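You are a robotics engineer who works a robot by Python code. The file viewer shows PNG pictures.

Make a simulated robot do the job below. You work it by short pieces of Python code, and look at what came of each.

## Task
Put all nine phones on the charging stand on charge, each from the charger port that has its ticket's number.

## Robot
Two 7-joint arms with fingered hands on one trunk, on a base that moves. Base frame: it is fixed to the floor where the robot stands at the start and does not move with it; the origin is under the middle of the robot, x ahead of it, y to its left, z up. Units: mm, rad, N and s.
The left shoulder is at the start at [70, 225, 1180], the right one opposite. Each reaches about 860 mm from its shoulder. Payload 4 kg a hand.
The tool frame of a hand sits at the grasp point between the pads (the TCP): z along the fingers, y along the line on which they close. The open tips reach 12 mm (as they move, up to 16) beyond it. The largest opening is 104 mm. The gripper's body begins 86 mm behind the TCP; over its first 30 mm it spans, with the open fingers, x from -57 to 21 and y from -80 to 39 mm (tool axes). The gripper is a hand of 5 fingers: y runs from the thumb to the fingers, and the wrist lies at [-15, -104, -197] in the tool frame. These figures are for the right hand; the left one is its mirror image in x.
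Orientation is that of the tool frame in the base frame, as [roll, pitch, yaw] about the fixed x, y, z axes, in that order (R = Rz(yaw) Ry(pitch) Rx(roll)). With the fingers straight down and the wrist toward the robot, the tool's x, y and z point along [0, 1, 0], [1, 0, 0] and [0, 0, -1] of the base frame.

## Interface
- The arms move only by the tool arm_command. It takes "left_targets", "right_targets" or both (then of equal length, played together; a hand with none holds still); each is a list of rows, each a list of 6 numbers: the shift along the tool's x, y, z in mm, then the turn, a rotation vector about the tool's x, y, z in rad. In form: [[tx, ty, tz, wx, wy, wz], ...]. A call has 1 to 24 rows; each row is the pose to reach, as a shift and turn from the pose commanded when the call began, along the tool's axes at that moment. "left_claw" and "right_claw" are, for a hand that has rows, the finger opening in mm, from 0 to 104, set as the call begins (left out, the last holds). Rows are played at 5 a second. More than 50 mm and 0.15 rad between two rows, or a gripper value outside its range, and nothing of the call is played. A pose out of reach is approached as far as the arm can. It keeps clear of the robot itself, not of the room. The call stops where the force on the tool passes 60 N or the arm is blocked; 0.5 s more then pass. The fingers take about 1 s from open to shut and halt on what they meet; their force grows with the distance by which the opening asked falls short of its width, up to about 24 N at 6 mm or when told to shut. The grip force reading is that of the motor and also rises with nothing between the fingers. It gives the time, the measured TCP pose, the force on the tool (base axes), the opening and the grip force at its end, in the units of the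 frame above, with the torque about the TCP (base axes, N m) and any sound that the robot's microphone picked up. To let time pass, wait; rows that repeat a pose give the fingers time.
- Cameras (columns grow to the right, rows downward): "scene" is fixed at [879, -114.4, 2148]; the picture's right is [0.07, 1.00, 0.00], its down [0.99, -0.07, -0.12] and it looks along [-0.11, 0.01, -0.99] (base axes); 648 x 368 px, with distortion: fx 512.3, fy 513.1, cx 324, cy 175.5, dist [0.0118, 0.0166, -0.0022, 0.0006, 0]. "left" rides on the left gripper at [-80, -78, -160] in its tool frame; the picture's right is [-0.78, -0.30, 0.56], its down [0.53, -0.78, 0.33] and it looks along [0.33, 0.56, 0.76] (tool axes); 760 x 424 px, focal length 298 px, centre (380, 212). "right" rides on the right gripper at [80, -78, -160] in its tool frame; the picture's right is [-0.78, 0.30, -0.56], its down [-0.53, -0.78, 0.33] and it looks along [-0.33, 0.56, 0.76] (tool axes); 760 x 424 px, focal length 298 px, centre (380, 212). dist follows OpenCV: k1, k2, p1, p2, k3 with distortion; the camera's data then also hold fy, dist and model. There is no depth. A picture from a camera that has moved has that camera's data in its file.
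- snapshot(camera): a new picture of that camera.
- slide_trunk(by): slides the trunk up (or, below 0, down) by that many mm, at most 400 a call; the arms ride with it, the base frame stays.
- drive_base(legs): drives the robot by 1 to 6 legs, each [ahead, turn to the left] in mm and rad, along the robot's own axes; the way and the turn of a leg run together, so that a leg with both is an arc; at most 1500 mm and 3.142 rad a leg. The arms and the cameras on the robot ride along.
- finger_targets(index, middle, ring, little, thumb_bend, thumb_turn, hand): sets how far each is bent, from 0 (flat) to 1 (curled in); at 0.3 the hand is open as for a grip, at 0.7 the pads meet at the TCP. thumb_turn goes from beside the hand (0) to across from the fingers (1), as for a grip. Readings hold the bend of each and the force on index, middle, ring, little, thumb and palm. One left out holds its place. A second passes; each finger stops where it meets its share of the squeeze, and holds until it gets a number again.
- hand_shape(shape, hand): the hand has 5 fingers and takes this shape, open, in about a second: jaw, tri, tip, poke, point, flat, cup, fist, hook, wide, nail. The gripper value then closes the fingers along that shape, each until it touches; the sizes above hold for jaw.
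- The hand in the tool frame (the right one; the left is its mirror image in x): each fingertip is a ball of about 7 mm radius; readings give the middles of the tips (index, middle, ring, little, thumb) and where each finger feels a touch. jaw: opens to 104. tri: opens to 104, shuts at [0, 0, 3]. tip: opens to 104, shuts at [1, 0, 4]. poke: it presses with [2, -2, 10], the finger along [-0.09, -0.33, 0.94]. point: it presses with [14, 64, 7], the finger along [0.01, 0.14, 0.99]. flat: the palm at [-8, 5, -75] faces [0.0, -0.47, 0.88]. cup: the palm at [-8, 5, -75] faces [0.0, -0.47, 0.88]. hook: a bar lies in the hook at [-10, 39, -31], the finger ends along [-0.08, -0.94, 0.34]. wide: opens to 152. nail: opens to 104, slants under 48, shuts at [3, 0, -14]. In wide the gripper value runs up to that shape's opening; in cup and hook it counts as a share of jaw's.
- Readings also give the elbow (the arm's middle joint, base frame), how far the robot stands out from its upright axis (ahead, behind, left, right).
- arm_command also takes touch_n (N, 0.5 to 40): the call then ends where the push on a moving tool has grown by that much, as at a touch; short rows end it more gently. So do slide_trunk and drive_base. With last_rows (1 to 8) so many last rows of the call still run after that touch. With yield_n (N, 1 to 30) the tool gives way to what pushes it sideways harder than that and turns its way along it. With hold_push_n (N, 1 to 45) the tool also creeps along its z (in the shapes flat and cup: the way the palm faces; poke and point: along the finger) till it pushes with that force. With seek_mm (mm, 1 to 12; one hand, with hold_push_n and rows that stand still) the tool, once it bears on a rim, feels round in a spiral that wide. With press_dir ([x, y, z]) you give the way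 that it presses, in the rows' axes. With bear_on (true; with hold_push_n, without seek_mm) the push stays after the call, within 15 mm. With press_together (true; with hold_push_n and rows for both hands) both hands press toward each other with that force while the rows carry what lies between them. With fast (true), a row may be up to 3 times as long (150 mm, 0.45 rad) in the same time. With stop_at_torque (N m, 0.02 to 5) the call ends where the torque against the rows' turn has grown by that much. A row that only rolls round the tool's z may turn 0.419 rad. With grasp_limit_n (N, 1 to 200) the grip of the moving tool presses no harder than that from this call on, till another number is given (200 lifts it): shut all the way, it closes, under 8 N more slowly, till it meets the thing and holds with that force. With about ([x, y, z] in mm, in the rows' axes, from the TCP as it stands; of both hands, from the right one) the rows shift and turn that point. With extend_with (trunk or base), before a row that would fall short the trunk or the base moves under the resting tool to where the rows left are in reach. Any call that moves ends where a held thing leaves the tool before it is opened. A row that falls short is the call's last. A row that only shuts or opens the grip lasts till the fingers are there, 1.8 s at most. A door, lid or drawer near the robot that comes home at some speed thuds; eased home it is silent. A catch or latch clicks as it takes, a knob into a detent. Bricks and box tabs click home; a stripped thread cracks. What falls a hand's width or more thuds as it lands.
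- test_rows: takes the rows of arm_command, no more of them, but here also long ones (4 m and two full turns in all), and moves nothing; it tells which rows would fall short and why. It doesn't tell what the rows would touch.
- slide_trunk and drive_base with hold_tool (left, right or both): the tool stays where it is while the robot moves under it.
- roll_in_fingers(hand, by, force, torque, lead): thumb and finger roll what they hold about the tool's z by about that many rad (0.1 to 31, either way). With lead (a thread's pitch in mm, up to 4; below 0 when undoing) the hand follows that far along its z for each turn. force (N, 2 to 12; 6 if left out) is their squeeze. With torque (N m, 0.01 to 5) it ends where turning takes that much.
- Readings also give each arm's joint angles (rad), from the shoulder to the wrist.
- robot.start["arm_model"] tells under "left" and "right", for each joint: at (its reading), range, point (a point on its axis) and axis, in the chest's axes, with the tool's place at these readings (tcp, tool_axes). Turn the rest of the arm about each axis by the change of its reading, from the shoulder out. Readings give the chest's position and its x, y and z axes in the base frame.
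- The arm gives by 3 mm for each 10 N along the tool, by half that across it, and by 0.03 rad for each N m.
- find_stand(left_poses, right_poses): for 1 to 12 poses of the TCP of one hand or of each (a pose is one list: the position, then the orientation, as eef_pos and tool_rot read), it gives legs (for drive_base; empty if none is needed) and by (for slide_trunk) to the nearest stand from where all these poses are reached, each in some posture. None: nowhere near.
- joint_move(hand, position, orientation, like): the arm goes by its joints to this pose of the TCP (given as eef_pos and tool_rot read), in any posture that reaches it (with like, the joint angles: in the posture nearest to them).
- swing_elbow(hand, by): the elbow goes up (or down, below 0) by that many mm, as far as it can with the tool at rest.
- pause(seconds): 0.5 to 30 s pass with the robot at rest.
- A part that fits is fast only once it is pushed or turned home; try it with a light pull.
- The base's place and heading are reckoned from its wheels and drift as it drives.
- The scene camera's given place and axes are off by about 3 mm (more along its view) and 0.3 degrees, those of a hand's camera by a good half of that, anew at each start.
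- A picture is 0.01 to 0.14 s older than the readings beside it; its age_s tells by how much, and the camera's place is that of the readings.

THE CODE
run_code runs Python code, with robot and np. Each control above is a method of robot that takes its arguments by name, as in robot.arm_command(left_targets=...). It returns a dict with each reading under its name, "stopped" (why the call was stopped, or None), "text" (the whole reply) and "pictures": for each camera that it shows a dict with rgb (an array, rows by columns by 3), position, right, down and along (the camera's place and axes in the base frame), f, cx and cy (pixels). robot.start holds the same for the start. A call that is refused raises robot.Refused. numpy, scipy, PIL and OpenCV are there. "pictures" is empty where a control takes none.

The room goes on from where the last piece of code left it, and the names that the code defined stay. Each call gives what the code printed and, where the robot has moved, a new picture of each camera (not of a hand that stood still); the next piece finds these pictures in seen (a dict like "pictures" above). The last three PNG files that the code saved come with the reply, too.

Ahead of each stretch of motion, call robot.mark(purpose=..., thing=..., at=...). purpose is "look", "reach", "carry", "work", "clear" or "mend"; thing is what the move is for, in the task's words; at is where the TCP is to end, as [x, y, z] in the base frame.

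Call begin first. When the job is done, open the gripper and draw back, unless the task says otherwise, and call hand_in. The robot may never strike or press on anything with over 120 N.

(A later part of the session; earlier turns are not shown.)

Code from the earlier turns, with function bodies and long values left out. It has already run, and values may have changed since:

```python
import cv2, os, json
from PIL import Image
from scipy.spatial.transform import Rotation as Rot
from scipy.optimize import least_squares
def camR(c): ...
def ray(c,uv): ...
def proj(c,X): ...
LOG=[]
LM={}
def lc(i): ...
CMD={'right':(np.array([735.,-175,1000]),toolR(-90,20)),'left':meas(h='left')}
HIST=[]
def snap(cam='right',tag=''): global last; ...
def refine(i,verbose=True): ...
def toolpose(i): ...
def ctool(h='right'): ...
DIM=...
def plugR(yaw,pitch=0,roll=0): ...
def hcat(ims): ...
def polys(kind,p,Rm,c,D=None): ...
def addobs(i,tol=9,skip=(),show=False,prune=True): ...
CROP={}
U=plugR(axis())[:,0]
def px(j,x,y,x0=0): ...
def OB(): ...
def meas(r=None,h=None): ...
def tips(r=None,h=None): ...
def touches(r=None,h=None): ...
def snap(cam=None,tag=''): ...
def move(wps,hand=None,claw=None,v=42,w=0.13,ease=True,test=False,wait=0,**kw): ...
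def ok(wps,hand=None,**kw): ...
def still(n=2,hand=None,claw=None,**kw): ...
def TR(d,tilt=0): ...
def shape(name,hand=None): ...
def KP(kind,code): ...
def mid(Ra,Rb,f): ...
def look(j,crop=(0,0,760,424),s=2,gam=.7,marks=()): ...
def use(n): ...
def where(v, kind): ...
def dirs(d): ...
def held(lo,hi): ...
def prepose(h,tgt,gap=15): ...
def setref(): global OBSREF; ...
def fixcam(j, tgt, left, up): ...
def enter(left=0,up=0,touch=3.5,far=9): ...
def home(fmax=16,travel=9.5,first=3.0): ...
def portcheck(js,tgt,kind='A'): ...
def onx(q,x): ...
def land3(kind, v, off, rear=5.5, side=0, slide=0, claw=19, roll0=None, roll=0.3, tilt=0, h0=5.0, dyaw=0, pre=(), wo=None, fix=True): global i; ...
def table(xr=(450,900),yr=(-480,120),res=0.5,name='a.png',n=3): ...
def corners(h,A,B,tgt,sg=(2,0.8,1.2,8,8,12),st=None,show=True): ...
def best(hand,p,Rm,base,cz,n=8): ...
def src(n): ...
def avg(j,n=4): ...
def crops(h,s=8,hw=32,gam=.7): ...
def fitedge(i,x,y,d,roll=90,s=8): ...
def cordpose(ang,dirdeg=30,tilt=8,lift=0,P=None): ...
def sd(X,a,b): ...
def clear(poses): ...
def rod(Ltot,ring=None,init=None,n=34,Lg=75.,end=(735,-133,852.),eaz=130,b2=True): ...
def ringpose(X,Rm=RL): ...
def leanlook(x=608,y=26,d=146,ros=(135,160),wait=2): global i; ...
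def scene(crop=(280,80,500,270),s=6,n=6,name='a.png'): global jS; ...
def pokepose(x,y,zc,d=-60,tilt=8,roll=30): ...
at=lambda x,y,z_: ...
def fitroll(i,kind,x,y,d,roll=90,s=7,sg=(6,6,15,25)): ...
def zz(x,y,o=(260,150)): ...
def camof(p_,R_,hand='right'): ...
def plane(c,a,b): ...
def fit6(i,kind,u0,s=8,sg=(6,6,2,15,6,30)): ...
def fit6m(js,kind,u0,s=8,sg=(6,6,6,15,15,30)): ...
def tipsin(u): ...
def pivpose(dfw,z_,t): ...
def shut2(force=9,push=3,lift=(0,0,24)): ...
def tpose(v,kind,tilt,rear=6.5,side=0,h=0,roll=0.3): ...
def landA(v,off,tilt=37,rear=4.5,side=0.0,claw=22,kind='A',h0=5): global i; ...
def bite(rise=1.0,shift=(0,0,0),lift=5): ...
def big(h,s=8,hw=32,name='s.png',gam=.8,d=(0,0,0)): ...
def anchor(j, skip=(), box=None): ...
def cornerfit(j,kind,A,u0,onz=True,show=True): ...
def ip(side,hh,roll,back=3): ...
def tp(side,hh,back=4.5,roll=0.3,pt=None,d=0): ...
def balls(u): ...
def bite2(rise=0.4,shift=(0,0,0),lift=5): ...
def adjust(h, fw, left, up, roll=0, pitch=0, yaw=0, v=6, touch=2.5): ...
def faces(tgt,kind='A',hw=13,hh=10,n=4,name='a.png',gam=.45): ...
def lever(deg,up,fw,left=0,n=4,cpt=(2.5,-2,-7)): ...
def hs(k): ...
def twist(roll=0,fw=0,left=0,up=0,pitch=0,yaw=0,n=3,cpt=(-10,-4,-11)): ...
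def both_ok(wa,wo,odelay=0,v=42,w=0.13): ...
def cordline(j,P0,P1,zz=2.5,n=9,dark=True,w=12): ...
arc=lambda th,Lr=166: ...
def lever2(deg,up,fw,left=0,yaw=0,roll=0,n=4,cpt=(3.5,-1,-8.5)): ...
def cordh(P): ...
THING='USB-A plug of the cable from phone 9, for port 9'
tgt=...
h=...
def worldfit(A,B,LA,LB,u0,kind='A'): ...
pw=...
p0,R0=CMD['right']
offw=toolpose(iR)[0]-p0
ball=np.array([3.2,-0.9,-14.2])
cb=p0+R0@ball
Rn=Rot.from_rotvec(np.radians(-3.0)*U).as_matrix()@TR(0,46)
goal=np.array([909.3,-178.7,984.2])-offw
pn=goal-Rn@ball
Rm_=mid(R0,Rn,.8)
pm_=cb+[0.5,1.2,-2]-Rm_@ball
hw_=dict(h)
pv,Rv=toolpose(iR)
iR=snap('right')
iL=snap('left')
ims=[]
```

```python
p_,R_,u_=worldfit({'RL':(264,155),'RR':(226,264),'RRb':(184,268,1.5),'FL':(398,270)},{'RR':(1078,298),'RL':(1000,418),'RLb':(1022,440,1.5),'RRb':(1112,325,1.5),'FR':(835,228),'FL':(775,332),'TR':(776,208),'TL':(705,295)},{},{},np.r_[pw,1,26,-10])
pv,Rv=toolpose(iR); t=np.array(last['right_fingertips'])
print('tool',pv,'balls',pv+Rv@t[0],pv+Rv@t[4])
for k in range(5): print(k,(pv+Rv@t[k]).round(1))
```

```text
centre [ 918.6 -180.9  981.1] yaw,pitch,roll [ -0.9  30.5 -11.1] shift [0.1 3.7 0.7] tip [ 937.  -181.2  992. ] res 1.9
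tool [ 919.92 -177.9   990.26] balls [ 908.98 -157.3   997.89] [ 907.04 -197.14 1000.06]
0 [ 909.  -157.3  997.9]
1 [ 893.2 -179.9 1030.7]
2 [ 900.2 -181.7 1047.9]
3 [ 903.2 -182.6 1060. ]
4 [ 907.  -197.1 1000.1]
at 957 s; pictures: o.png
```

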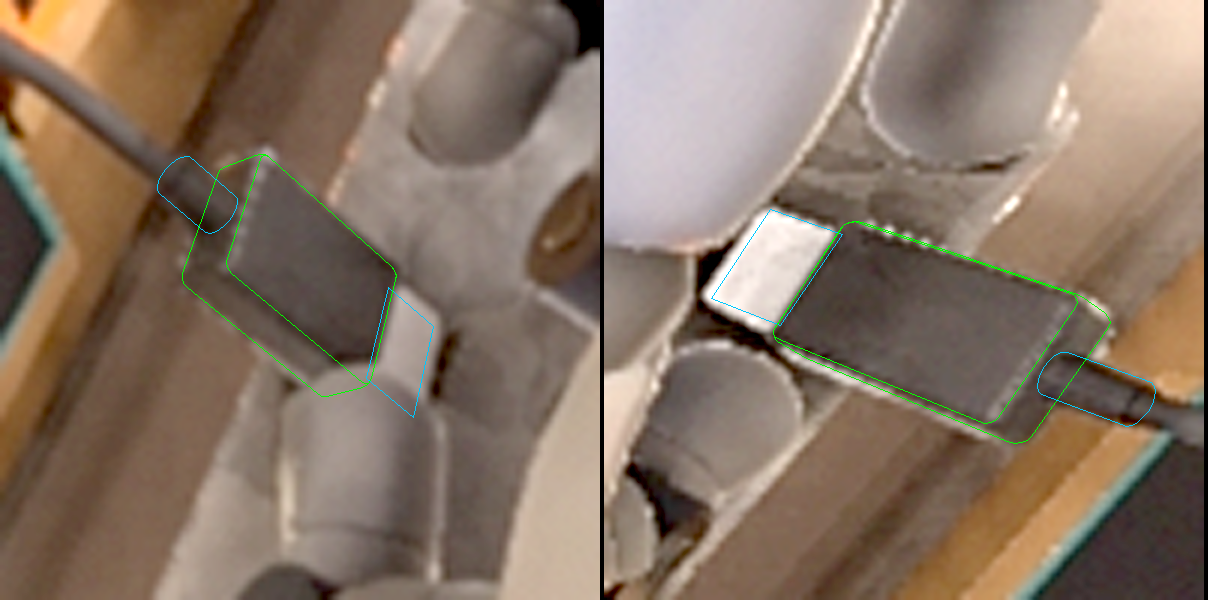

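```python
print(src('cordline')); 
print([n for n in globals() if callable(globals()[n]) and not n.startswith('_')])
Image.fromarray(hcat([look(iR,(150,130,450,330),3,gam=.5),look(iL,(520,180,760,380),3,gam=.5)])).save('a.png')
bp=np.array([2.5,0,-14.])
for tl in (46,50,55,60):
    Rm=TR(0,tl); p=np.array([910.5,-179.5,981.5])-Rm@bp
    print(tl,p.round(1),ok([(p,Rm)]))
```

```text
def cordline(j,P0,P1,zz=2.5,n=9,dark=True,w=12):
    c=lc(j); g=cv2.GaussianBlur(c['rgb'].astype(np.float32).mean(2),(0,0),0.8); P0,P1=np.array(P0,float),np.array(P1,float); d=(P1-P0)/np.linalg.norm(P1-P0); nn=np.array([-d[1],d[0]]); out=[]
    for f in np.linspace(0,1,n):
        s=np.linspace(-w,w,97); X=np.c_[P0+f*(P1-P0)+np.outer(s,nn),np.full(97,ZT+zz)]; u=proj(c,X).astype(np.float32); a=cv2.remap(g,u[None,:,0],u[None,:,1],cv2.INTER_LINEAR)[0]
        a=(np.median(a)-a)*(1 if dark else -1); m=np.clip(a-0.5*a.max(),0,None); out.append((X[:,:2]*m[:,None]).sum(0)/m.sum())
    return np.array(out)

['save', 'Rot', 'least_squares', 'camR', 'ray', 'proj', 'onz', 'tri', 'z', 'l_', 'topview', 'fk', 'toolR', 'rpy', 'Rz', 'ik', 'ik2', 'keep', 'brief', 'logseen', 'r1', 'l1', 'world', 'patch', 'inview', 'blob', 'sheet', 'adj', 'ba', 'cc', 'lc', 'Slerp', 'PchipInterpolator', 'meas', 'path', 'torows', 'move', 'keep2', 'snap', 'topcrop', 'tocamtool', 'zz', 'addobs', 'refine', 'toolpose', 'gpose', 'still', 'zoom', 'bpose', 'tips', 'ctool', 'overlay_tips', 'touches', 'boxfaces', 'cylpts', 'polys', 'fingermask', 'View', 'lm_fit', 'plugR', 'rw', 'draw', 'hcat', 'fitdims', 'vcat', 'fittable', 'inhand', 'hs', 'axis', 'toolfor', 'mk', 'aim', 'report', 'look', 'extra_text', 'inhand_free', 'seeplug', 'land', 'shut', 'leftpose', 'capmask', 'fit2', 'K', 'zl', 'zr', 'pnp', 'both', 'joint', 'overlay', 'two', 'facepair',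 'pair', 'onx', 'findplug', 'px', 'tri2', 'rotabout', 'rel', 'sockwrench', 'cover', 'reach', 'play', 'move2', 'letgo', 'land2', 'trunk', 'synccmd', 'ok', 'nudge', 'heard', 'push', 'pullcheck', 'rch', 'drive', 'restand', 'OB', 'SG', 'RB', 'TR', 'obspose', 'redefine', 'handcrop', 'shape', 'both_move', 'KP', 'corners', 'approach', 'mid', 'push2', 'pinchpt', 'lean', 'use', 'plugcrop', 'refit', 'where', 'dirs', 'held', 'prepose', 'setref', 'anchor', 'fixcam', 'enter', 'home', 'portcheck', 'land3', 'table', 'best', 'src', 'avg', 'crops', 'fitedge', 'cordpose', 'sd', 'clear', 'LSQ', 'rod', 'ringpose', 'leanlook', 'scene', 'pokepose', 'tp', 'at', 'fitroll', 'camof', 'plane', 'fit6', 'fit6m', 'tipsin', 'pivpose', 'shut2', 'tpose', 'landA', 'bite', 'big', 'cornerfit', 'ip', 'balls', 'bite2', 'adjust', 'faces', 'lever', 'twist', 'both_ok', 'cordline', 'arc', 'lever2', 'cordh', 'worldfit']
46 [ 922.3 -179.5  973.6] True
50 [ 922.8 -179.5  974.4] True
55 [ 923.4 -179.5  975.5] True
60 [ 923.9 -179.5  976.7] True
at 957 s; pictures: scene, a.png
```

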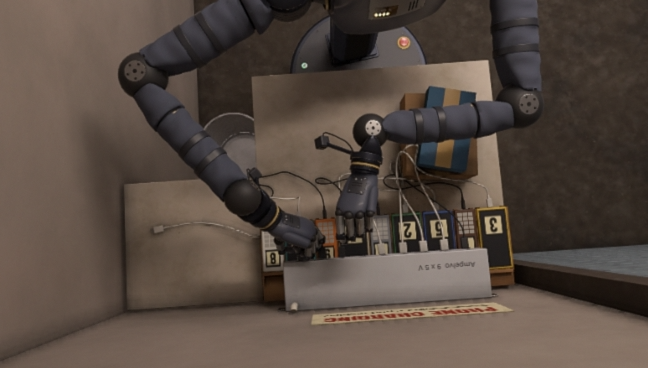

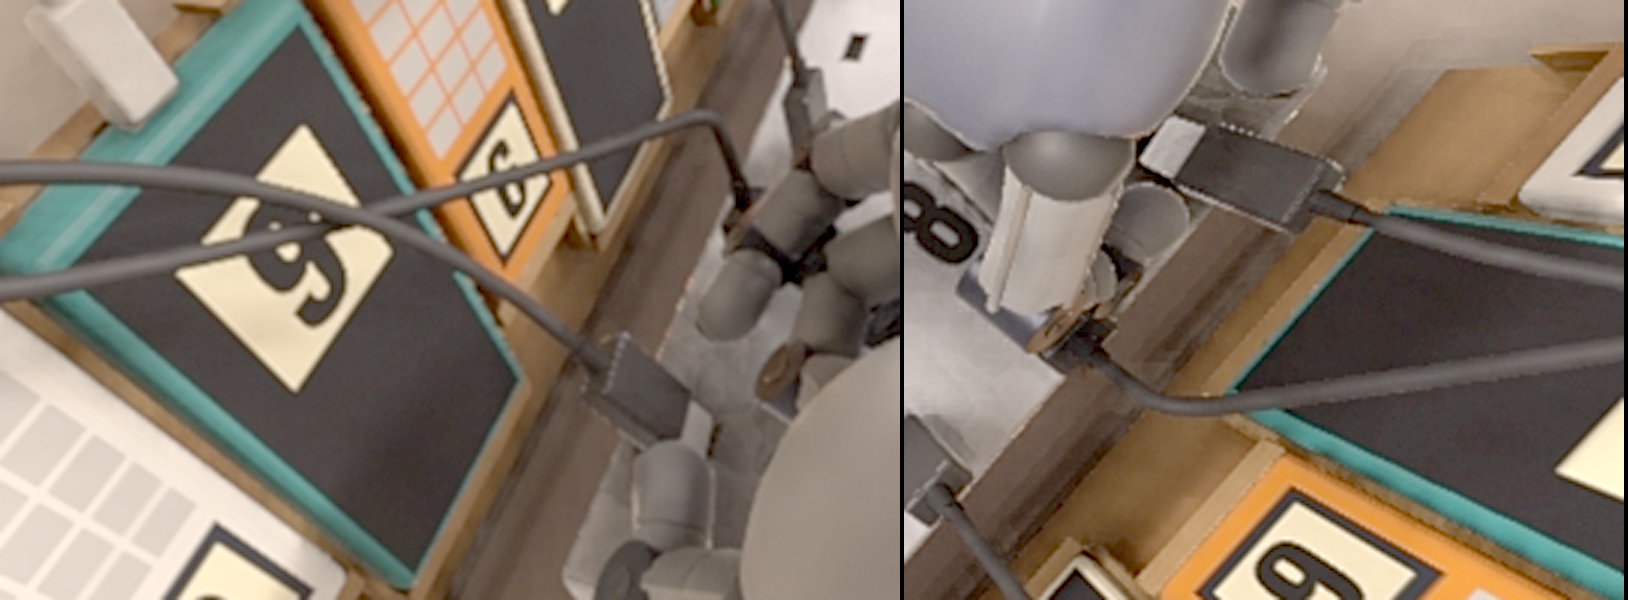

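```python
def curve3(cA,PA,cB,PB,shA=np.zeros(3)):
    PB=np.array(PB,float); s=np.r_[0,np.cumsum(np.linalg.norm(np.diff(PB,axis=0),axis=1))]; ss=np.linspace(0,s[-1],300); Q=np.c_[np.interp(ss,s,PB[:,0]),np.interp(ss,s,PB[:,1])]
    out=[]
    for a in PA:
        dA=ray(cA,*a) if ray.__code__.co_argcount==3 else ray(cA,a); dA=dA/np.linalg.norm(dA); best_=None
        for q in Q:
            dB=ray(cB,*q) if ray.__code__.co_argcount==3 else ray(cB,q); dB=dB/np.linalg.norm(dB)
            t=np.linalg.lstsq(np.c_[dA,-dB],cB['position']-(cA['position']-shA),rcond=None)[0]; X1=cA['position']-shA+t[0]*dA; X2=cB['position']+t[1]*dB; e=np.linalg.norm(X1-X2)
            if best_ is None or e<best_[0]: best_=(e,(X1+X2)/2)
        out.append(np.r_[best_[1],best_[0]])
    return np.array(out).round(1)
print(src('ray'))
fa=lambda P:[(150+x/3,130+y/3) for x,y in P]; fb=lambda P:[(520+(x-904)/3,180+y/3) for x,y in P]
print(curve3(lc(iR),fa([(742,195),(728,150),(712,120),(680,122),(600,148),(500,178),(400,207),(300,233),(200,253)]),lc(iL),fb([(1085,350),(1120,378),(1160,400),(1200,405),(1300,392),(1450,370),(1620,348)]),np.array([0,3,0.5])))
print(curve3(lc(iR),fa([(590,358),(540,318),(480,278),(420,242),(360,217),(300,198),(200,178)]),lc(iL),fb([(1320,200),(1380,222),(1450,243),(1540,262),(1620,277)]),np.array([0,3,0.5])))
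```

```text
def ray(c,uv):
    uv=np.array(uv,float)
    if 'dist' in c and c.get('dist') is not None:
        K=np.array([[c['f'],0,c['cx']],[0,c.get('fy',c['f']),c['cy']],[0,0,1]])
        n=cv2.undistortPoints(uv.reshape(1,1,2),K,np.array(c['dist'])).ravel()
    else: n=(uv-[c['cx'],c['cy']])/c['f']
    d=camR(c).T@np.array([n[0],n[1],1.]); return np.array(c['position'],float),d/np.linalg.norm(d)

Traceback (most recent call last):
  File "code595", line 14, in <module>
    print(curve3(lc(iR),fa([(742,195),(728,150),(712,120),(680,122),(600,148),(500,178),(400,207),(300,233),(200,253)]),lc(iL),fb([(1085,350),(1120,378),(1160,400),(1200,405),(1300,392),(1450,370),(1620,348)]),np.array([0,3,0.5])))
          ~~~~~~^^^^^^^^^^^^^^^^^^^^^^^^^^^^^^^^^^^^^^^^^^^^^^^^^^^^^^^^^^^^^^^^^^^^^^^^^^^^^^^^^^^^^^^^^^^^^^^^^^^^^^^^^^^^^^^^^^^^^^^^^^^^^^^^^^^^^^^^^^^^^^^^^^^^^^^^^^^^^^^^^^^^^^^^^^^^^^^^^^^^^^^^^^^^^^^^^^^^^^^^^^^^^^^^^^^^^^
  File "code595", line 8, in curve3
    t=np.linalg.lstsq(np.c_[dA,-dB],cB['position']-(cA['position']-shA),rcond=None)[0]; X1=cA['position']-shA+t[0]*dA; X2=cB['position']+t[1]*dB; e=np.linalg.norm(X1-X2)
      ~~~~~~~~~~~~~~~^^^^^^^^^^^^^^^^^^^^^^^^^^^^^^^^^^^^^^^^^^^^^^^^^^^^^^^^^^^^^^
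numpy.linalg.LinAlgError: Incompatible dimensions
at 957 s; pictures: none, as the robot has not moved
```

```python
def curve3(cA,PA,cB,PB,shA=np.zeros(3)):
    PB=np.array(PB,float); s=np.r_[0,np.cumsum(np.linalg.norm(np.diff(PB,axis=0),axis=1))]; ss=np.linspace(0,s[-1],300); Q=np.c_[np.interp(ss,s,PB[:,0]),np.interp(ss,s,PB[:,1])]
    out=[]; RB_=[ray(cB,q) for q in Q]
    for a in PA:
        oA,dA=ray(cA,a); oA=oA-shA; best_=None
        for oB,dB in RB_:
            t=np.linalg.lstsq(np.c_[dA,-dB],oB-oA,rcond=None)[0]; X1=oA+t[0]*dA; X2=oB+t[1]*dB; e=np.linalg.norm(X1-X2)
            if best_ is None or e<best_[0]: best_=(e,(X1+X2)/2)
        out.append(np.r_[best_[1],best_[0]])
    return np.array(out).round(1)
print(curve3(lc(iR),fa([(742,195),(728,150),(712,120),(680,122),(600,148),(500,178),(400,207),(300,233),(200,253)]),lc(iL),fb([(1085,350),(1120,378),(1160,400),(1200,405),(1300,392),(1450,370),(1620,348)]),np.array([0,3,0.5])))
print(curve3(lc(iR),fa([(590,358),(540,318),(480,278),(420,242),(360,217),(300,198),(200,178)]),lc(iL),fb([(1320,200),(1380,222),(1450,243),(1540,262),(1620,277)]),np.array([0,3,0.5])))
print(lc(iR)['position'],lc(iL)['position'])
```

```text
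[[ 908.9 -128.8  989.3    0.7]
 [ 896.1 -127.2  987.7    0.1]
 [ 886.8 -127.6  985.4    0. ]
 [ 883.6 -132.4  980.4    0. ]
 [ 877.6 -148.2  969.9    0.1]
 [ 869.6 -166.1  958.7    0.1]
 [ 871.8 -176.8  944.5    6.5]
 [ 880.2 -183.4  928.1   20. ]
 [ 884.1 -190.2  915.4   34.7]]
[[ 906.  -180.5  973.8    0. ]
 [ 893.3 -180.8  966.5    0. ]
 [ 879.1 -183.   959.5    0. ]
 [ 869.7 -184.6  954.2    5. ]
 [ 866.4 -185.6  949.9   16. ]
 [ 862.8 -187.2  946.6   26.1]
 [ 856.7 -190.7  943.2   41. ]]
[ 753.77 -252.73 1054.  ] [ 705.72 -108.81 1097.98]
at 957 s; pictures: none, as the robot has not moved
```

```python
print(type(HIST),len(HIST)); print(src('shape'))
h0=HIST[0]; print(type(h0), (list(h0.keys())[:30] if isinstance(h0,dict) else str(h0)[:300]))
import collections
rows=[]
for e in LOG:
    r=e['r']
    for hd in ('left','right'):
        if hd+'_fingertips' in r:
            t=np.array(r[hd+'_fingertips']); rows.append((hd,r.get(hd+'_shape'),round(r[hd+'_width']),t[0].round(0).tolist(),t[4].round(0).tolist()))
seen_=set()
for x in rows:
    k=(x[0],x[1],x[2]//4, int(x[3][2]//5))
    if k not in seen_: seen_.add(k); print(x)
print(last['text'])
```

```text
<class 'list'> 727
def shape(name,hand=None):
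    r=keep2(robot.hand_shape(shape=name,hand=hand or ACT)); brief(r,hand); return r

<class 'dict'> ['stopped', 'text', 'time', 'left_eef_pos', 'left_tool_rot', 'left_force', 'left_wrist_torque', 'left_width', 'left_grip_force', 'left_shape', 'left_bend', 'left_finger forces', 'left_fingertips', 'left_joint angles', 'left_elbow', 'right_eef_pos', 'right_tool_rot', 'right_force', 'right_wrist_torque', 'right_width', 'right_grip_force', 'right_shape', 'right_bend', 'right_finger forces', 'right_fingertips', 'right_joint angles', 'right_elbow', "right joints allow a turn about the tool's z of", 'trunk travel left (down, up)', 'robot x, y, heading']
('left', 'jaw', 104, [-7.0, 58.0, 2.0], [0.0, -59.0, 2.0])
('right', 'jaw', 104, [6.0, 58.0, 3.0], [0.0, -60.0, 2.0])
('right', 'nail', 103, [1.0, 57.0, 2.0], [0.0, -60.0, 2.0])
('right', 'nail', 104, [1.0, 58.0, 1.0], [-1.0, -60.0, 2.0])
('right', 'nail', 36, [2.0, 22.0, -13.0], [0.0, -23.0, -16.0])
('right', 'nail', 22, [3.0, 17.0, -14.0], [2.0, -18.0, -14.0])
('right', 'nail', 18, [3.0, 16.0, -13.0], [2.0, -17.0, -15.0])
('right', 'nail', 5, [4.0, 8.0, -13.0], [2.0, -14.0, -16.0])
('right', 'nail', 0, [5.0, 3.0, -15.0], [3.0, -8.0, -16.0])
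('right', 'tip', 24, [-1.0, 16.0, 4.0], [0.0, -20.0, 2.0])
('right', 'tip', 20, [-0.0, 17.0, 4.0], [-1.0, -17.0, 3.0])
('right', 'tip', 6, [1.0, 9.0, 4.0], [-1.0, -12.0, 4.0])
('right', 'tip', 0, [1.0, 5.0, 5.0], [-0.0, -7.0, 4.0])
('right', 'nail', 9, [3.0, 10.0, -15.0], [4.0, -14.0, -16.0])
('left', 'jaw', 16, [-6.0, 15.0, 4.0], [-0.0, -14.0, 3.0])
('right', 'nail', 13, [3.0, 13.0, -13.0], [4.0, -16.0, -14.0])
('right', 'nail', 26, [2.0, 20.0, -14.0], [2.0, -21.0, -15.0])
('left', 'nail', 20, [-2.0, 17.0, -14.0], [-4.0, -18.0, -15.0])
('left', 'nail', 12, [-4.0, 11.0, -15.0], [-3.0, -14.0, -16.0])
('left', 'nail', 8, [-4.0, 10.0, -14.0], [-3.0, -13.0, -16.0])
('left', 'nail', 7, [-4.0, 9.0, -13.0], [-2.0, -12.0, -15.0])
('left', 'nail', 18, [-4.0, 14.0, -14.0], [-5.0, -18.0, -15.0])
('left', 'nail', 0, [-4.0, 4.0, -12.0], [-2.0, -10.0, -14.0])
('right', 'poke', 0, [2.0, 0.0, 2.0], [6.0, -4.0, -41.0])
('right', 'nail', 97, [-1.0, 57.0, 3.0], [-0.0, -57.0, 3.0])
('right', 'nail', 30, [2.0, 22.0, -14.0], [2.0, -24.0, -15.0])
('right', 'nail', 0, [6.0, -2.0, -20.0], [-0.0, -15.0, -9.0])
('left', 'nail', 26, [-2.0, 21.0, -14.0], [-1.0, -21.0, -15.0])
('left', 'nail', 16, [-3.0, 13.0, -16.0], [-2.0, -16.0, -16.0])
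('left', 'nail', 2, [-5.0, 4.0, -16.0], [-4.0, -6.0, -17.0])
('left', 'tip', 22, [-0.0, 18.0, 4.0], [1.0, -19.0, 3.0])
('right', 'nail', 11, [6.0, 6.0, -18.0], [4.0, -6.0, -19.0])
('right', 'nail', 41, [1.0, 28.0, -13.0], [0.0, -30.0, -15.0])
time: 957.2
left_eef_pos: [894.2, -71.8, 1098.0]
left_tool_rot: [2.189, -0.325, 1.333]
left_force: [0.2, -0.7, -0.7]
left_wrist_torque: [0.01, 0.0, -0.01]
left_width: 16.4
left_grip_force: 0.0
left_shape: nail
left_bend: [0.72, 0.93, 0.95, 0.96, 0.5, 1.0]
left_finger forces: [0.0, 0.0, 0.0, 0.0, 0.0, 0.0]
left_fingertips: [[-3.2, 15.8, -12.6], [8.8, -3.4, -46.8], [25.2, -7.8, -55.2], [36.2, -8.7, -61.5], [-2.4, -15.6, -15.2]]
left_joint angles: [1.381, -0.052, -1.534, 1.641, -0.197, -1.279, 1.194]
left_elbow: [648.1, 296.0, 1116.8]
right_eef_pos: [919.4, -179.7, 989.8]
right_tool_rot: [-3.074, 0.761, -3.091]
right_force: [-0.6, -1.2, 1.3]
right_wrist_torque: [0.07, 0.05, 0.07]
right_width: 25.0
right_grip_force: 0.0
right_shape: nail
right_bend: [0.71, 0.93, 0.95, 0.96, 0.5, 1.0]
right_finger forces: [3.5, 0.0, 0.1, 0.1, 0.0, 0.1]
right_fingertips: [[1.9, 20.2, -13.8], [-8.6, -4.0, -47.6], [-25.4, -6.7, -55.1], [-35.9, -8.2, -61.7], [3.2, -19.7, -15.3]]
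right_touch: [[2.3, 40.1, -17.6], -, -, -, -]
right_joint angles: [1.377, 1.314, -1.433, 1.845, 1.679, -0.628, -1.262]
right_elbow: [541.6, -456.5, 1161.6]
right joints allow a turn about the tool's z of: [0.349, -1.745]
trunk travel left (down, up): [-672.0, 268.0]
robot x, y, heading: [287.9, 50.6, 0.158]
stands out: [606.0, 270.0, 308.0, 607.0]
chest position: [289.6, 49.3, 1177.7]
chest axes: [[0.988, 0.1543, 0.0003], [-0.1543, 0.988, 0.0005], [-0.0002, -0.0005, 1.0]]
at 957 s; pictures: none, as the robot has not moved
```

```python
for r in HIST:
    for hd in('right','left'):
        if r.get(hd+'_shape')=='tip':
            t=np.array(r[hd+'_fingertips']); p_,R_=meas(r,hd)
            print(hd[0],r['time'],p_.round(0),'tilt',round(np.degrees(np.arccos(-R_[2,2]))),'w',r[hd+'_width'],'ff',r[hd+'_finger forces'][0],r[hd+'_finger forces'][4],t[0],t[4],t[1].round(0),'F',r[hd+'_force'])
```

```text
r 18.6 [ 734. -184.  922.] tilt 20 w 95.4 ff 0.0 0.1 [ 1.7 54.   3.3] [  0.8 -58.7   1.9] [ -8.  -4. -48.] F [-0.4, -0.6, -0.7]
r 22.3 [ 734. -188.  880.] tilt 20 w 24.5 ff 0.0 0.1 [-0.7 16.1  4. ] [  0.2 -19.6   2.3] [ -9.  -4. -48.] F [0.0, -0.2, -0.2]
r 24.1 [ 736. -187.  863.] tilt 20 w 18.3 ff 0.1 0.3 [-0.3 16.9  4.4] [ -0.1 -18.    3.8] [ -7.  -4. -47.] F [0.1, -0.1, 0.0]
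r 25.0 [ 734. -186.  862.] tilt 20 w 19.9 ff 2.5 0.1 [-0.3 16.9  4.4] [ -0.7 -17.    2.6] [ -7.  -4. -47.] F [1.3, -0.7, 2.3]
r 25.7 [ 733. -186.  863.] tilt 20 w 18.1 ff 0.0 6.5 [-0.3 16.9  4.4] [ -1.1 -17.4   2.6] [ -7.  -4. -47.] F [-0.2, 1.2, 7.0]
r 27.2 [ 733. -187.  863.] tilt 20 w 5.7 ff 4.2 5.9 [0.9 8.8 4.4] [ -1.  -11.9   3.6] [ -8.  -4. -53.] F [-0.9, 0.8, 2.3]
r 28.3 [ 735. -188.  873.] tilt 20 w 0.0 ff 0.0 0.1 [1.1 5.2 4.7] [-0.2 -6.6  4.2] [ -8.  -4. -48.] F [-0.5, -1.4, -1.1]
r 29.6 [ 731. -190.  892.] tilt 0 w 62.3 ff 0.0 0.0 [-0.4 36.8  4.1] [ -0.3 -38.1   2.8] [ -9.  -4. -47.] F [-0.1, -0.3, 0.5]
l 541.9 [906. 305. 947.] tilt 25 w 92.1 ff 0.0 0.0 [ 0.7 57.4  3.2] [ -1.1 -57.    1.5] [ 10.  -4. -47.] F [0.8, 0.0, -0.5]
l 544.2 [906. 305. 947.] tilt 25 w 21.7 ff 0.0 0.1 [-0.4 18.2  3.7] [  0.8 -18.7   2.7] [ 10.  -4. -47.] F [-0.7, -0.3, 0.3]
l 545.4 [895. 295. 927.] tilt 25 w 22.0 ff 0.0 0.0 [-0.4 18.2  3.7] [  0.8 -18.7   2.7] [ 10.  -4. -47.] F [-0.6, 0.4, -0.8]
l 546.4 [897. 296. 926.] tilt 25 w 22.3 ff 0.1 0.4 [-0.4 18.2  3.7] [  0.8 -18.7   2.7] [ 10.  -4. -47.] F [-0.3, 1.1, 0.9]
l 547.3 [897. 296. 934.] tilt 29 w 22.3 ff 0.1 0.1 [-0.4 18.2  3.7] [  0.8 -18.7   2.7] [ 10.  -4. -47.] F [0.6, 0.1, 0.0]
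at 957 s; pictures: none, as the robot has not moved
```

```python
pts=[]
for r in HIST:
    for hd in('right','left'):
        t=r.get(hd+'_touch')
        if t and r.get(hd+'_shape')=='nail':
            for k in(1,2,3):
                if t[k] is not None:
                    p_,R_=meas(r,hd); a=np.array(t[k]); print(hd[0],r['time'],k,a,(p_+R_@a).round(0),'tcp',p_,'tilt',round(np.degrees(np.arccos(-R_[2,2])))); pts.append(a*([1,1,1] if hd=='right' else [-1,1,1]))
for tl in(20,25,30,35):
    Rm=TR(0,tl); p=np.array([917.8,-180,994.4])-Rm@[0,0,3.5]
    print(tl,[ (p+Rm@a)[[0,2]].round(0).tolist() for a in pts[::max(1,len(pts)//6)]])
pl,Rl=meas(last,'left'); print((pl+np.array(last['left_fingertips'])@Rl.T).round(0)); print(Rl.round(2))
```

```text
r 240.0 2 [-35.8  15.1 -33.3] [ 934.   62. 1034.] tcp [918.4  50.1 986.6] tilt 29
r 240.4 2 [-34.1  16.4 -33.1] [ 933.   63. 1033.] tcp [918.8  50.2 986.6] tilt 29
r 240.9 2 [-33.4   6.1 -41.2] [ 929.   54. 1038.] tcp [920.   51.7 985.8] tilt 29
r 241.3 2 [-33.6   6.8 -39.7] [ 930.   55. 1037.] tcp [920.2  51.8 985.8] tilt 29
r 265.6 2 [-36.4  16.8 -32.2] [ 933.  -64. 1033.] tcp [918.7 -86.3 988.8] tilt 31
r 266.0 2 [-32.7   8.  -38.9] [ 929.  -74. 1037.] tcp [921.  -88.5 987.9] tilt 31
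r 329.1 2 [-33.6  16.4 -31.3] [ 934.   22. 1037.] tcp [927.6   5.  992. ] tilt 38
l 484.1 3 [ 35.6   1.6 -46. ] [ 925.  183. 1040.] tcp [916.4 187.2 982.3] tilt 29
l 484.8 3 [ 36.5   0.7 -45.9] [ 926.  184. 1040.] tcp [916.6 187.  982.4] tilt 29
l 489.2 3 [ 48.7   9.4 -40.9] [ 934.  175. 1030.] tcp [923.2 187.2 968.1] tilt 40
l 496.1 2 [ 35.6  28.6 -34.6] [934. 200. 974.] tcp [907.1 212.2 925.1] tilt 31
l 496.1 3 [ 49.6  19.9 -41.9] [935. 212. 987.] tcp [907.1 212.2 925.1] tilt 31
l 563.7 2 [ 35.4  16.7 -32.2] [ 935.  167. 1036.] tcp [923.1 186.2 990.1] tilt 33
l 564.0 2 [ 35.   16.7 -32.4] [ 935.  167. 1035.] tcp [923.8 186.  989.7] tilt 33
l 564.4 2 [ 33.1   7.9 -39.3] [ 930.  176. 1040.] tcp [924.2 185.9 989.7] tilt 34
l 565.3 2 [ 35.3  17.4 -31.7] [ 935.  167. 1035.] tcp [923.7 186.3 989.4] tilt 34
l 573.1 2 [ 35.   16.3 -30.5] [ 935.  168. 1032.] tcp [928.2 186.3 987.1] tilt 41
l 575.5 2 [ 32.7  10.4 -37. ] [ 929.  173. 1036.] tcp [932.3 185.  986.8] tilt 44
l 578.4 2 [ 36.1  23.  -30.6] [ 935.  162. 1036.] tcp [930.8 187.2 989.8] tilt 45
l 601.9 2 [ 35.7  17.9 -32.2] [ 936.  122. 1033.] tcp [919.9 139.4 987.3] tilt 30
l 605.2 2 [ 34.8  18.3 -32.1] [ 934.  121. 1033.] tcp [921.4 139.7 986.9] tilt 34
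l 605.8 2 [ 34.8  18.4 -32. ] [ 936.  120. 1033.] tcp [923.3 138.9 987.3] tilt 34
l 606.6 2 [ 35.1  17.7 -31.9] [ 935.  121. 1035.] tcp [922.5 139.  989.6] tilt 34
l 607.2 2 [ 34.5  17.5 -32.4] [ 934.  120. 1037.] tcp [922.  137.8 991. ] tilt 34
l 610.2 2 [ 30.   18.1 -28.4] [ 934.  121. 1036.] tcp [928.6 140.  995.1] tilt 41
l 610.7 2 [ 31.1  18.4 -28.1] [ 935.  121. 1036.] tcp [928.7 140.  995.1] tilt 41
l 611.3 2 [ 30.   10.6 -35.4] [ 930.  128. 1042.] tcp [930.5 139.2 995.5] tilt 41
l 613.8 2 [ 27.4  18.3 -29.5] [ 934.  121. 1038.] tcp [934.2 139.8 997.8] tilt 45
r 883.3 2 [-35.1  16.7 -32. ] [ 933. -114. 1037.] tcp [ 923.6 -134.   991.3] tilt 36
r 885.9 2 [-34.5  18.2 -29.7] [ 934. -113. 1037.] tcp [ 927.5 -133.8  993.4] tilt 43
r 886.3 2 [-33.6  12.1 -36.5] [ 929. -119. 1042.] tcp [ 927.7 -133.8  993.4] tilt 43
20 [[939.0, 1041.0], [934.0, 1045.0], [938.0, 1042.0], [939.0, 1040.0], [938.0, 1040.0], [936.0, 1035.0], [936.0, 1043.0]]
25 [[935.0, 1043.0], [930.0, 1047.0], [934.0, 1044.0], [935.0, 1041.0], [934.0, 1041.0], [933.0, 1036.0], [931.0, 1045.0]]
30 [[930.0, 1044.0], [925.0, 1047.0], [930.0, 1045.0], [931.0, 1043.0], [930.0, 1043.0], [929.0, 1037.0], [927.0, 1046.0]]
35 [[926.0, 1045.0], [920.0, 1048.0], [925.0, 1046.0], [927.0, 1043.0], [926.0, 1044.0], [925.0, 1038.0], [922.0, 1046.0]]
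[[ 891.  -81. 1116.]
 [ 855.  -62. 1124.]
 [ 850.  -45. 1130.]
 [ 847.  -34. 1137.]
 [ 873.  -68. 1094.]]
[[ 0.22  0.5   0.84]
 [ 0.92 -0.39 -0.01]
 [ 0.32  0.77 -0.55]]
at 957 s; pictures: none, as the robot has not moved
```

```python
ax=np.array([np.cos(np.radians(30)),0,np.sin(np.radians(30))]); nm=np.array([-ax[2],0,ax[0]])
Rg=Rot.from_rotvec(np.radians(-5)*ax).as_matrix()@TR(0,59)
bt=np.array([0,-0.3,3.5]); gp=np.array([915.5,-179.2,982.8])-2.9*ax
pg=gp-Rg@bt; p0,R0=CMD['right']
w1=[(p0+[-3,-0.5,7],R0),(np.array([888,-180,1016.]),Rg)]
print(pg,ok(w1),ok(w1+[(pg,Rg)]))
robot.mark(purpose='mend',thing="phone 9's USB-A plug",at=pg.round(0).tolist())
r=move(w1,v=22,w=0.1,touch_n=4)
if not r['stopped']:
    shape('tip')
    r=move([(pg+15*nm-2*ax,Rg)],claw=23,v=14,wait=4,touch_n=2.5); tips(); touches()
    iR=snap('right'); iL=snap('left'); avg(iR); avg(iL); addobs(iR); refine(iR,True); anchor(iL); ims=[]
    for j in (iR,iL):
        u_=proj(lc(j),pw+[0,0,2]).round().astype(int); hw=50; s=6
        CROP[j]=(u_[0]-hw,u_[1]-hw,u_[0]+hw,u_[1]+hw,s); ims.append(look(j,CROP[j][:4],s,gam=.55))
    Image.fromarray(hcat(ims)).save('b.png')
```

```text
[ 910.01 -178.63  983.12] True True
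r t 959.4  pos [888.2, -180.6, 1016.1] F [0.7, 0.7, 0.0] w 25.2 ff 0.0 0.0
r t 960.3  pos [888.3, -180.6, 1016.0] F [0.0, 0.4, 0.3] w 93.5 ff 0.0 0.0
r t 964.1  pos [901.5, -177.8, 993.9] F [-0.4, -0.4, 0.4] w 21.2 ff 0.1 0.1
tips [-0.5 18.2  3.6] [  0.5 -19.5   3.2]
touch None
diff 2.46
diff 1.13
pic 1370 ['t8', 't9', 't4', 't7'] shift [1.8 2.4 0.4] rot [ 1.4  0.7 -1.8] rms 0.28
at 964 s; pictures: scene, right, b.png
```

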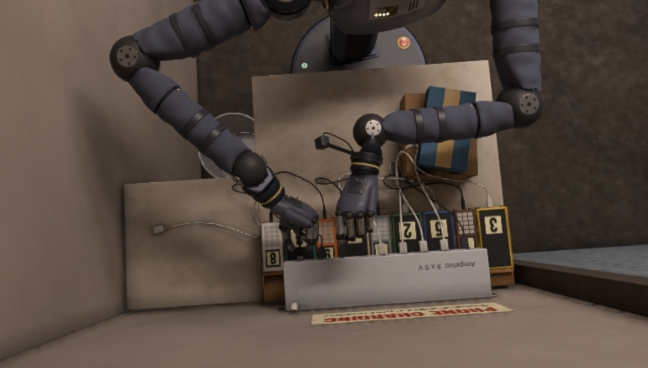

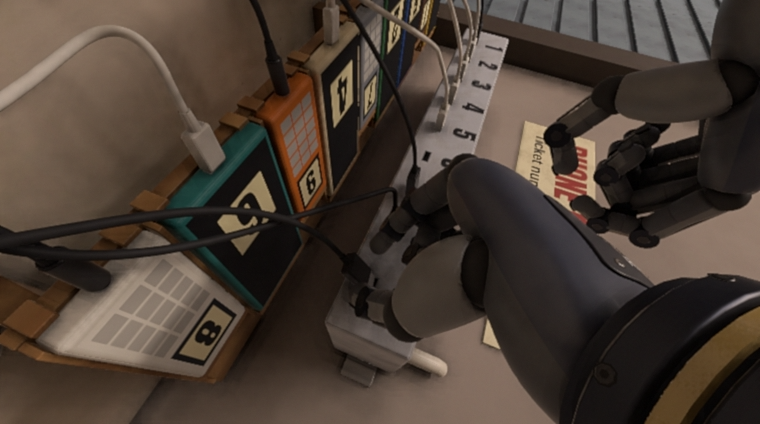

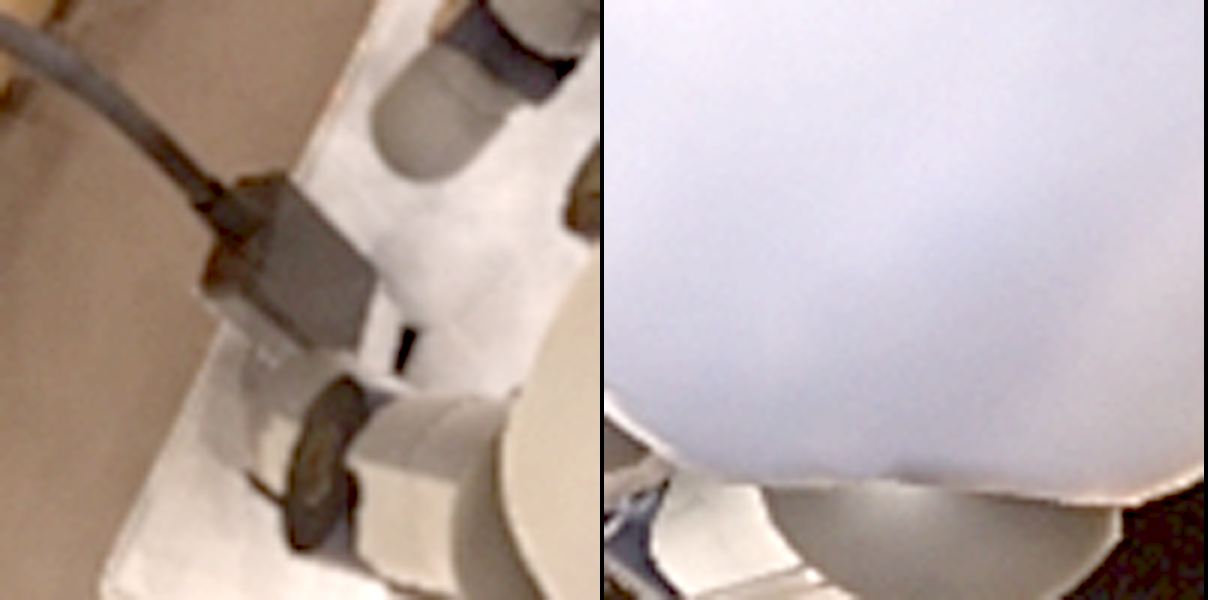

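```python
def onefit(j,A,u0,sg,kind='A'):
    c=lc(j); u0=np.array(u0,float)
    def f(u):
        p,Rm=u[:3],plugR(*u[3:6]); return np.concatenate([(u-u0)/np.array(sg)]+[(proj(c,p+Rm@KP(kind,k))-px(j,*q[:2]))/(.6*(q[2] if len(q)>2 else 1)) for k,q in A.items()])
    r=least_squares(f,u0,loss='soft_l1',f_scale=2); print('fit',r.x.round(1),'res',abs(r.fun[6:]*.6).max().round(1)); return r.x
def showfit(j,us,kind='A',pts=(),name='o.png'):
    c=lc(j); crop=CROP[j][:4]; s=CROP[j][4]; im=look(j,crop,s,gam=.6)
    for u,col in zip(us,[(0,255,0),(255,0,255)]):
        for n,q in polys(kind,u[:3],plugR(*u[3:6]),c):
            if n in('bs','btop','b','m','mtop'): cv2.polylines(im,[((q-crop[:2]+.5)*s).round().astype(np.int32)],True,col,1)
    for X,rad,col in pts:
        q=(proj(c,X)-crop[:2]+.5)*s; d=(X-c['position'])@camR(c)[2]; cv2.circle(im,tuple(q.round().astype(int).tolist()),int(rad*298/d*s),col,1)
    Image.fromarray(im).save(name); return im
uo=np.r_[u_old[:3]+u_old[6:],u_old[3:6]] if 'u_old' in globals() else np.r_[918.7,-177.2,981.8,-0.9,30.5,-11.1]
un=onefit(iR,{'RL':(282,175),'RR':(243,272,1.5),'RRb':(200,287),'FL':(379,275),'FR':(358,352,1.5),'RLb':(235,180,2)},uo,[1.5,1.5,1.5,4,4,6])
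pv,Rv=toolpose(iR); t=np.array(last['right_fingertips']); B0,B4=pv+Rv@t[0],pv+Rv@t[4]
print('tool',pv,'meas',meas()[0],'balls',B0,B4,'mid',(B0+B4)/2)
Rp=plugR(*un[3:6]); print('ball mid in plug axes',Rp.T@((B0+B4)/2-un[:3]),' index',Rp.T@(B0-un[:3]),'thumb',Rp.T@(B4-un[:3]))
_=showfit(iR,[un,uo],pts=[(B0,7.5,(255,0,0)),(B4,7.5,(255,0,0)),(LM['p9'],1,(0,0,255))])
```

```text
fit [ 920.5 -177.4  982.3   -2.    34.3  -14.6] res 3.8
tool [ 902.94 -176.66  994.39] meas [ 901.5 -177.8  993.9] balls [ 907.11 -158.79  991.63] [ 904.53 -196.36  993.78] mid [ 905.82 -177.57  992.71]
ball mid in plug axes [-6.22 -4.91 16.15]  index [-6.29 13.61 19.67] thumb [ -6.15 -23.44  12.63]
at 964 s; pictures: o.png
```

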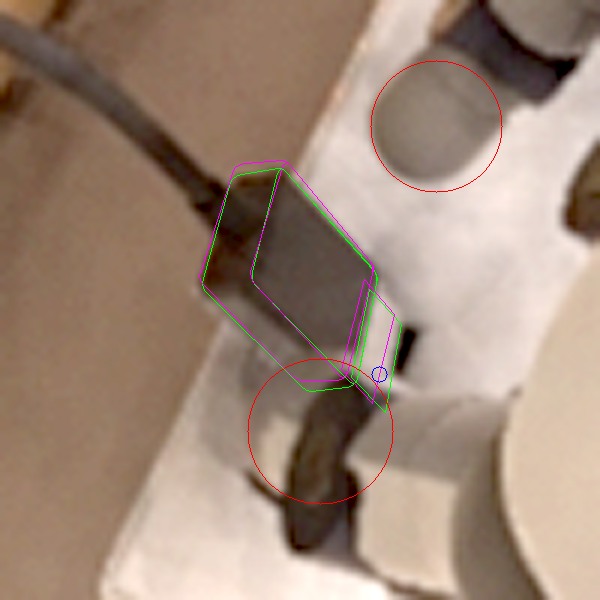

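```python
a=LOG[iR]['c']['rgb'][225:345,315:435].astype(np.float32); a=cv2.resize(a,None,fx=7,fy=7,interpolation=cv2.INTER_CUBIC); a=(255*np.clip(a/130,0,1)**.9).astype(np.uint8)
j0=[k for k,e in enumerate(LOG) if e['cam']=='right' and e['r'].get('right_shape')=='tip']; print(j0[:8])
b=LOG[j0[0]]['c']['rgb'][225:345,315:435].astype(np.float32); b=cv2.resize(b,None,fx=7,fy=7,interpolation=cv2.INTER_CUBIC); b=(255*np.clip(b/150,0,1)**.9).astype(np.uint8)
for im,j in((a,iR),(b,j0[0])):
    t=np.array(LOG[j]['r']['right_fingertips']); print(t[0],t[4])
    for q in(t[0],t[4]):
        u_=(proj(ctool('right'),q)-[315,225]+.5)*7; cv2.drawMarker(im,tuple(u_.round().astype(int).tolist()),(255,0,0),cv2.MARKER_CROSS,14,1)
Image.fromarray(hcat([a,b])).save('a.png')
```

```text
[15, 16, 17, 18, 1370, 1372, 1373, 1374]
[-0.5 18.2  3.6] [  0.5 -19.5   3.2]
[-0.7 16.1  4. ] [  0.2 -19.6   2.3]
at 964 s; pictures: a.png
```

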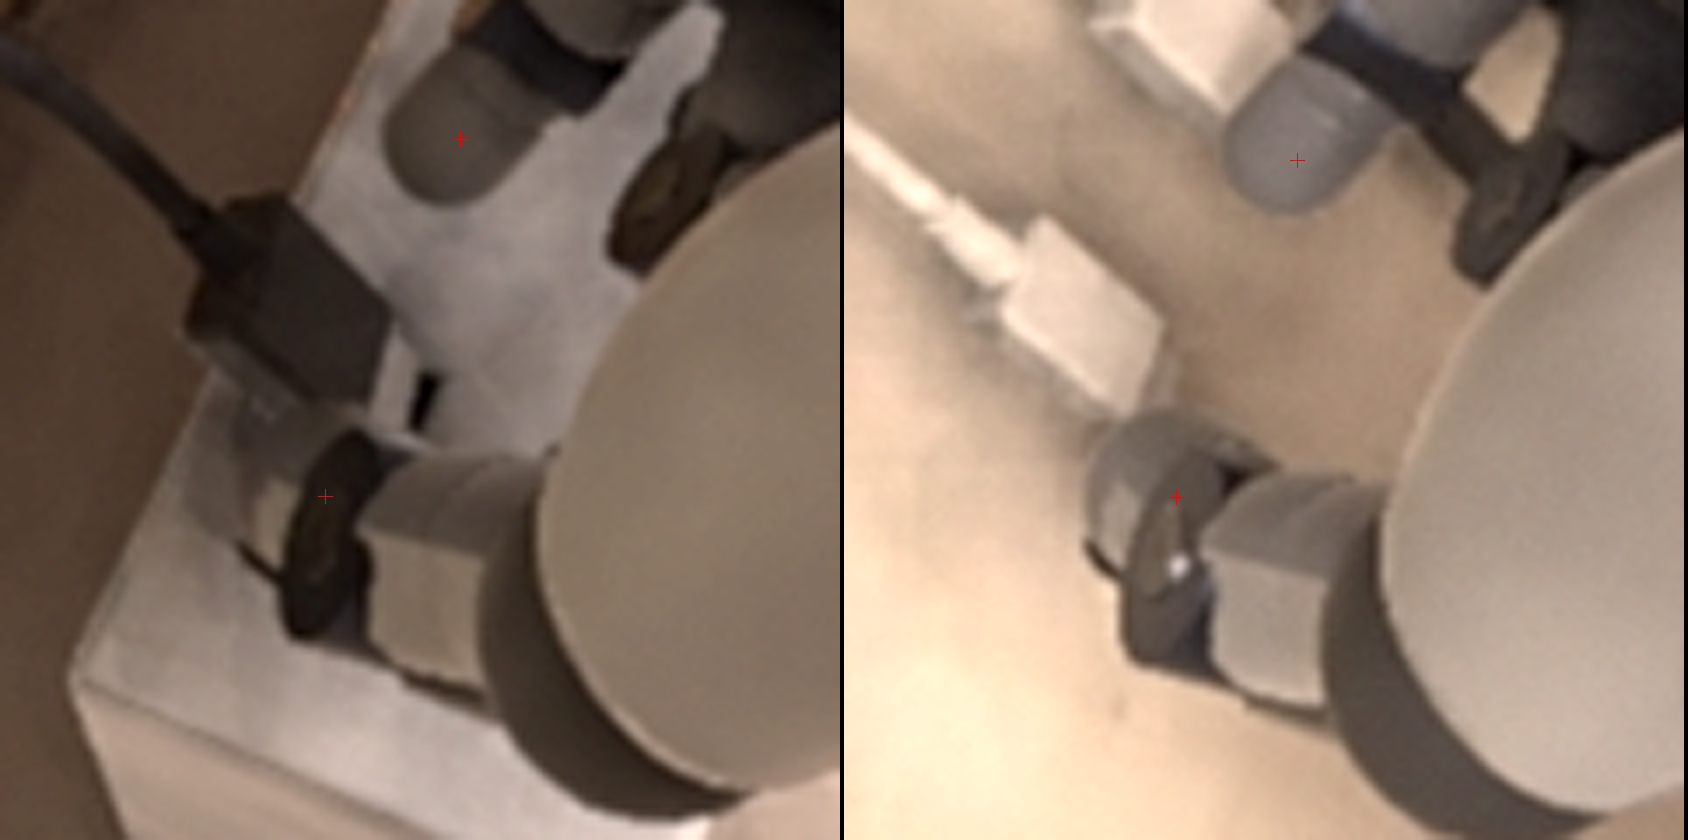

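```python
p0,R0=CMD['right']
r=move([(p0+[8.2,-0.1,-11.2],R0)],v=8,touch_n=2); tips(); touches()
iR=snap('right'); avg(iR); addobs(iR); refine(iR,True)
u_=proj(lc(iR),pw+[0,0,2]).round().astype(int); hw=45; s=8; CROP[iR]=(u_[0]-hw,u_[1]-hw,u_[0]+hw,u_[1]+hw,s)
pv,Rv=toolpose(iR); t=np.array(last['right_fingertips']); B0,B4=pv+Rv@t[0],pv+Rv@t[4]; print('balls',B0,B4,(B0+B4)/2)
im=showfit(iR,[uo],pts=[(B0,7.5,(255,0,0)),(B4,7.5,(255,0,0))]); Image.fromarray(hcat([look(iR,CROP[iR][:4],s,gam=.55),im])).save('o.png')
```

```text
r t 965.2  pos [910.4, -178.0, 985.8] F [0.3, 0.6, -0.3] w 21.2 ff 0.0 0.0
tips [-0.5 18.2  3.6] [  0.5 -19.5   3.2]
touch None
diff 1.89
pic 1378 ['t8', 't9', 't4'] shift [1.9 2.2 0.6] rot [ 0.1  0.3 -1.6] rms 0.13
balls [ 914.59 -159.11  981.  ] [ 912.   -196.67  983.14] [ 913.29 -177.89  982.07]
at 965 s; pictures: scene, right, o.png
```

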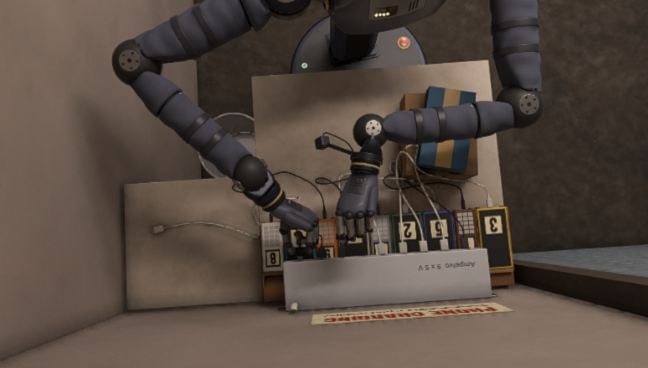

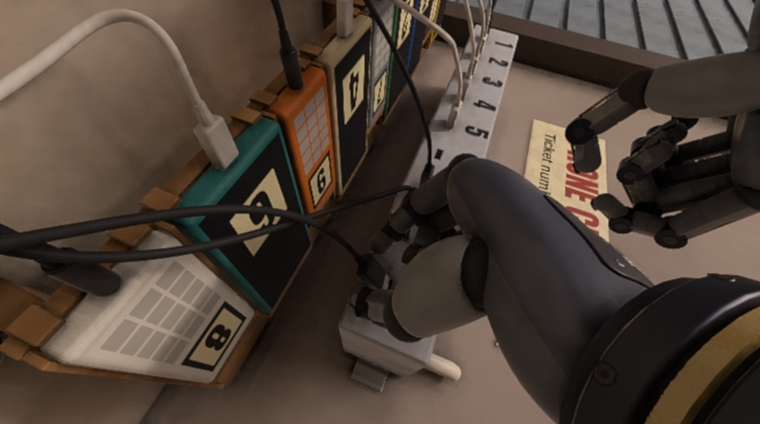

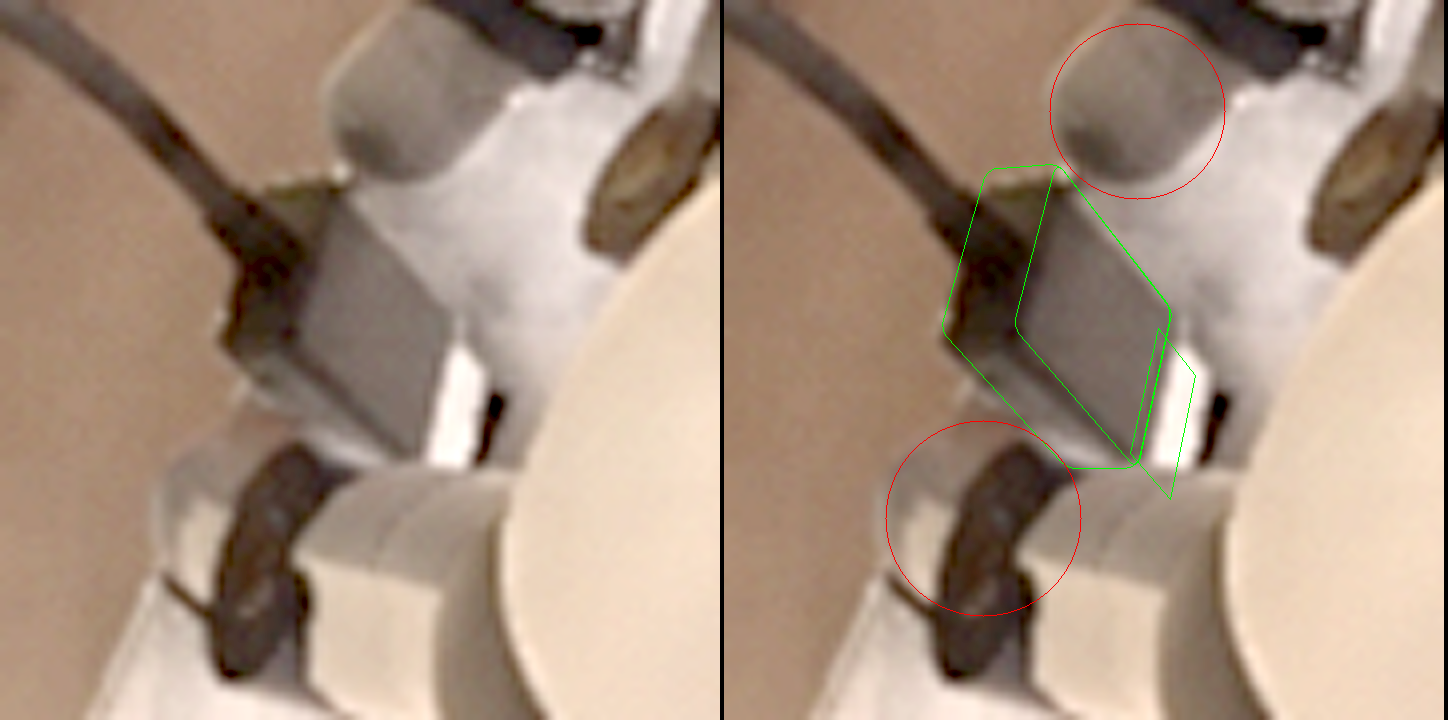

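```python
robot.mark(purpose='reach',thing="phone 9's USB-A plug",at=meas()[0].round(0).tolist())
r=still(3,claw=0,grasp_limit_n=7); tips(); touches()
def shot(name='o.png',c=None,hw=45,s=8,gam=.55):
    global iR
    iR=snap(); avg(iR,3); addobs(iR); refine(iR,False); pv,Rv=toolpose(iR)
    u_=proj(lc(iR),pv+Rv@np.array([-4,0,5.]) if c is None else c).round().astype(int); CROP[iR]=(u_[0]-hw,u_[1]-hw,u_[0]+hw,u_[1]+hw,s)
    im=look(iR,CROP[iR][:4],s,gam=gam); Image.fromarray(im).save(name); return im
_=shot()
```

```text
r t 966.9  pos [910.4, -178.3, 986.1] F [-0.7, 0.7, -1.0] w 13.0 ff 6.5 6.5
tips [ 0.7 13.3  4.8] [  0.1 -12.3   3.3]
touch [(0, [-0.4, 8.8, 4.2], [915, -170, 984]), (4, [0.0, -6.7, 2.8], [913, -185, 985])]
diff 1.38
at 967 s; pictures: scene, right, o.png
```

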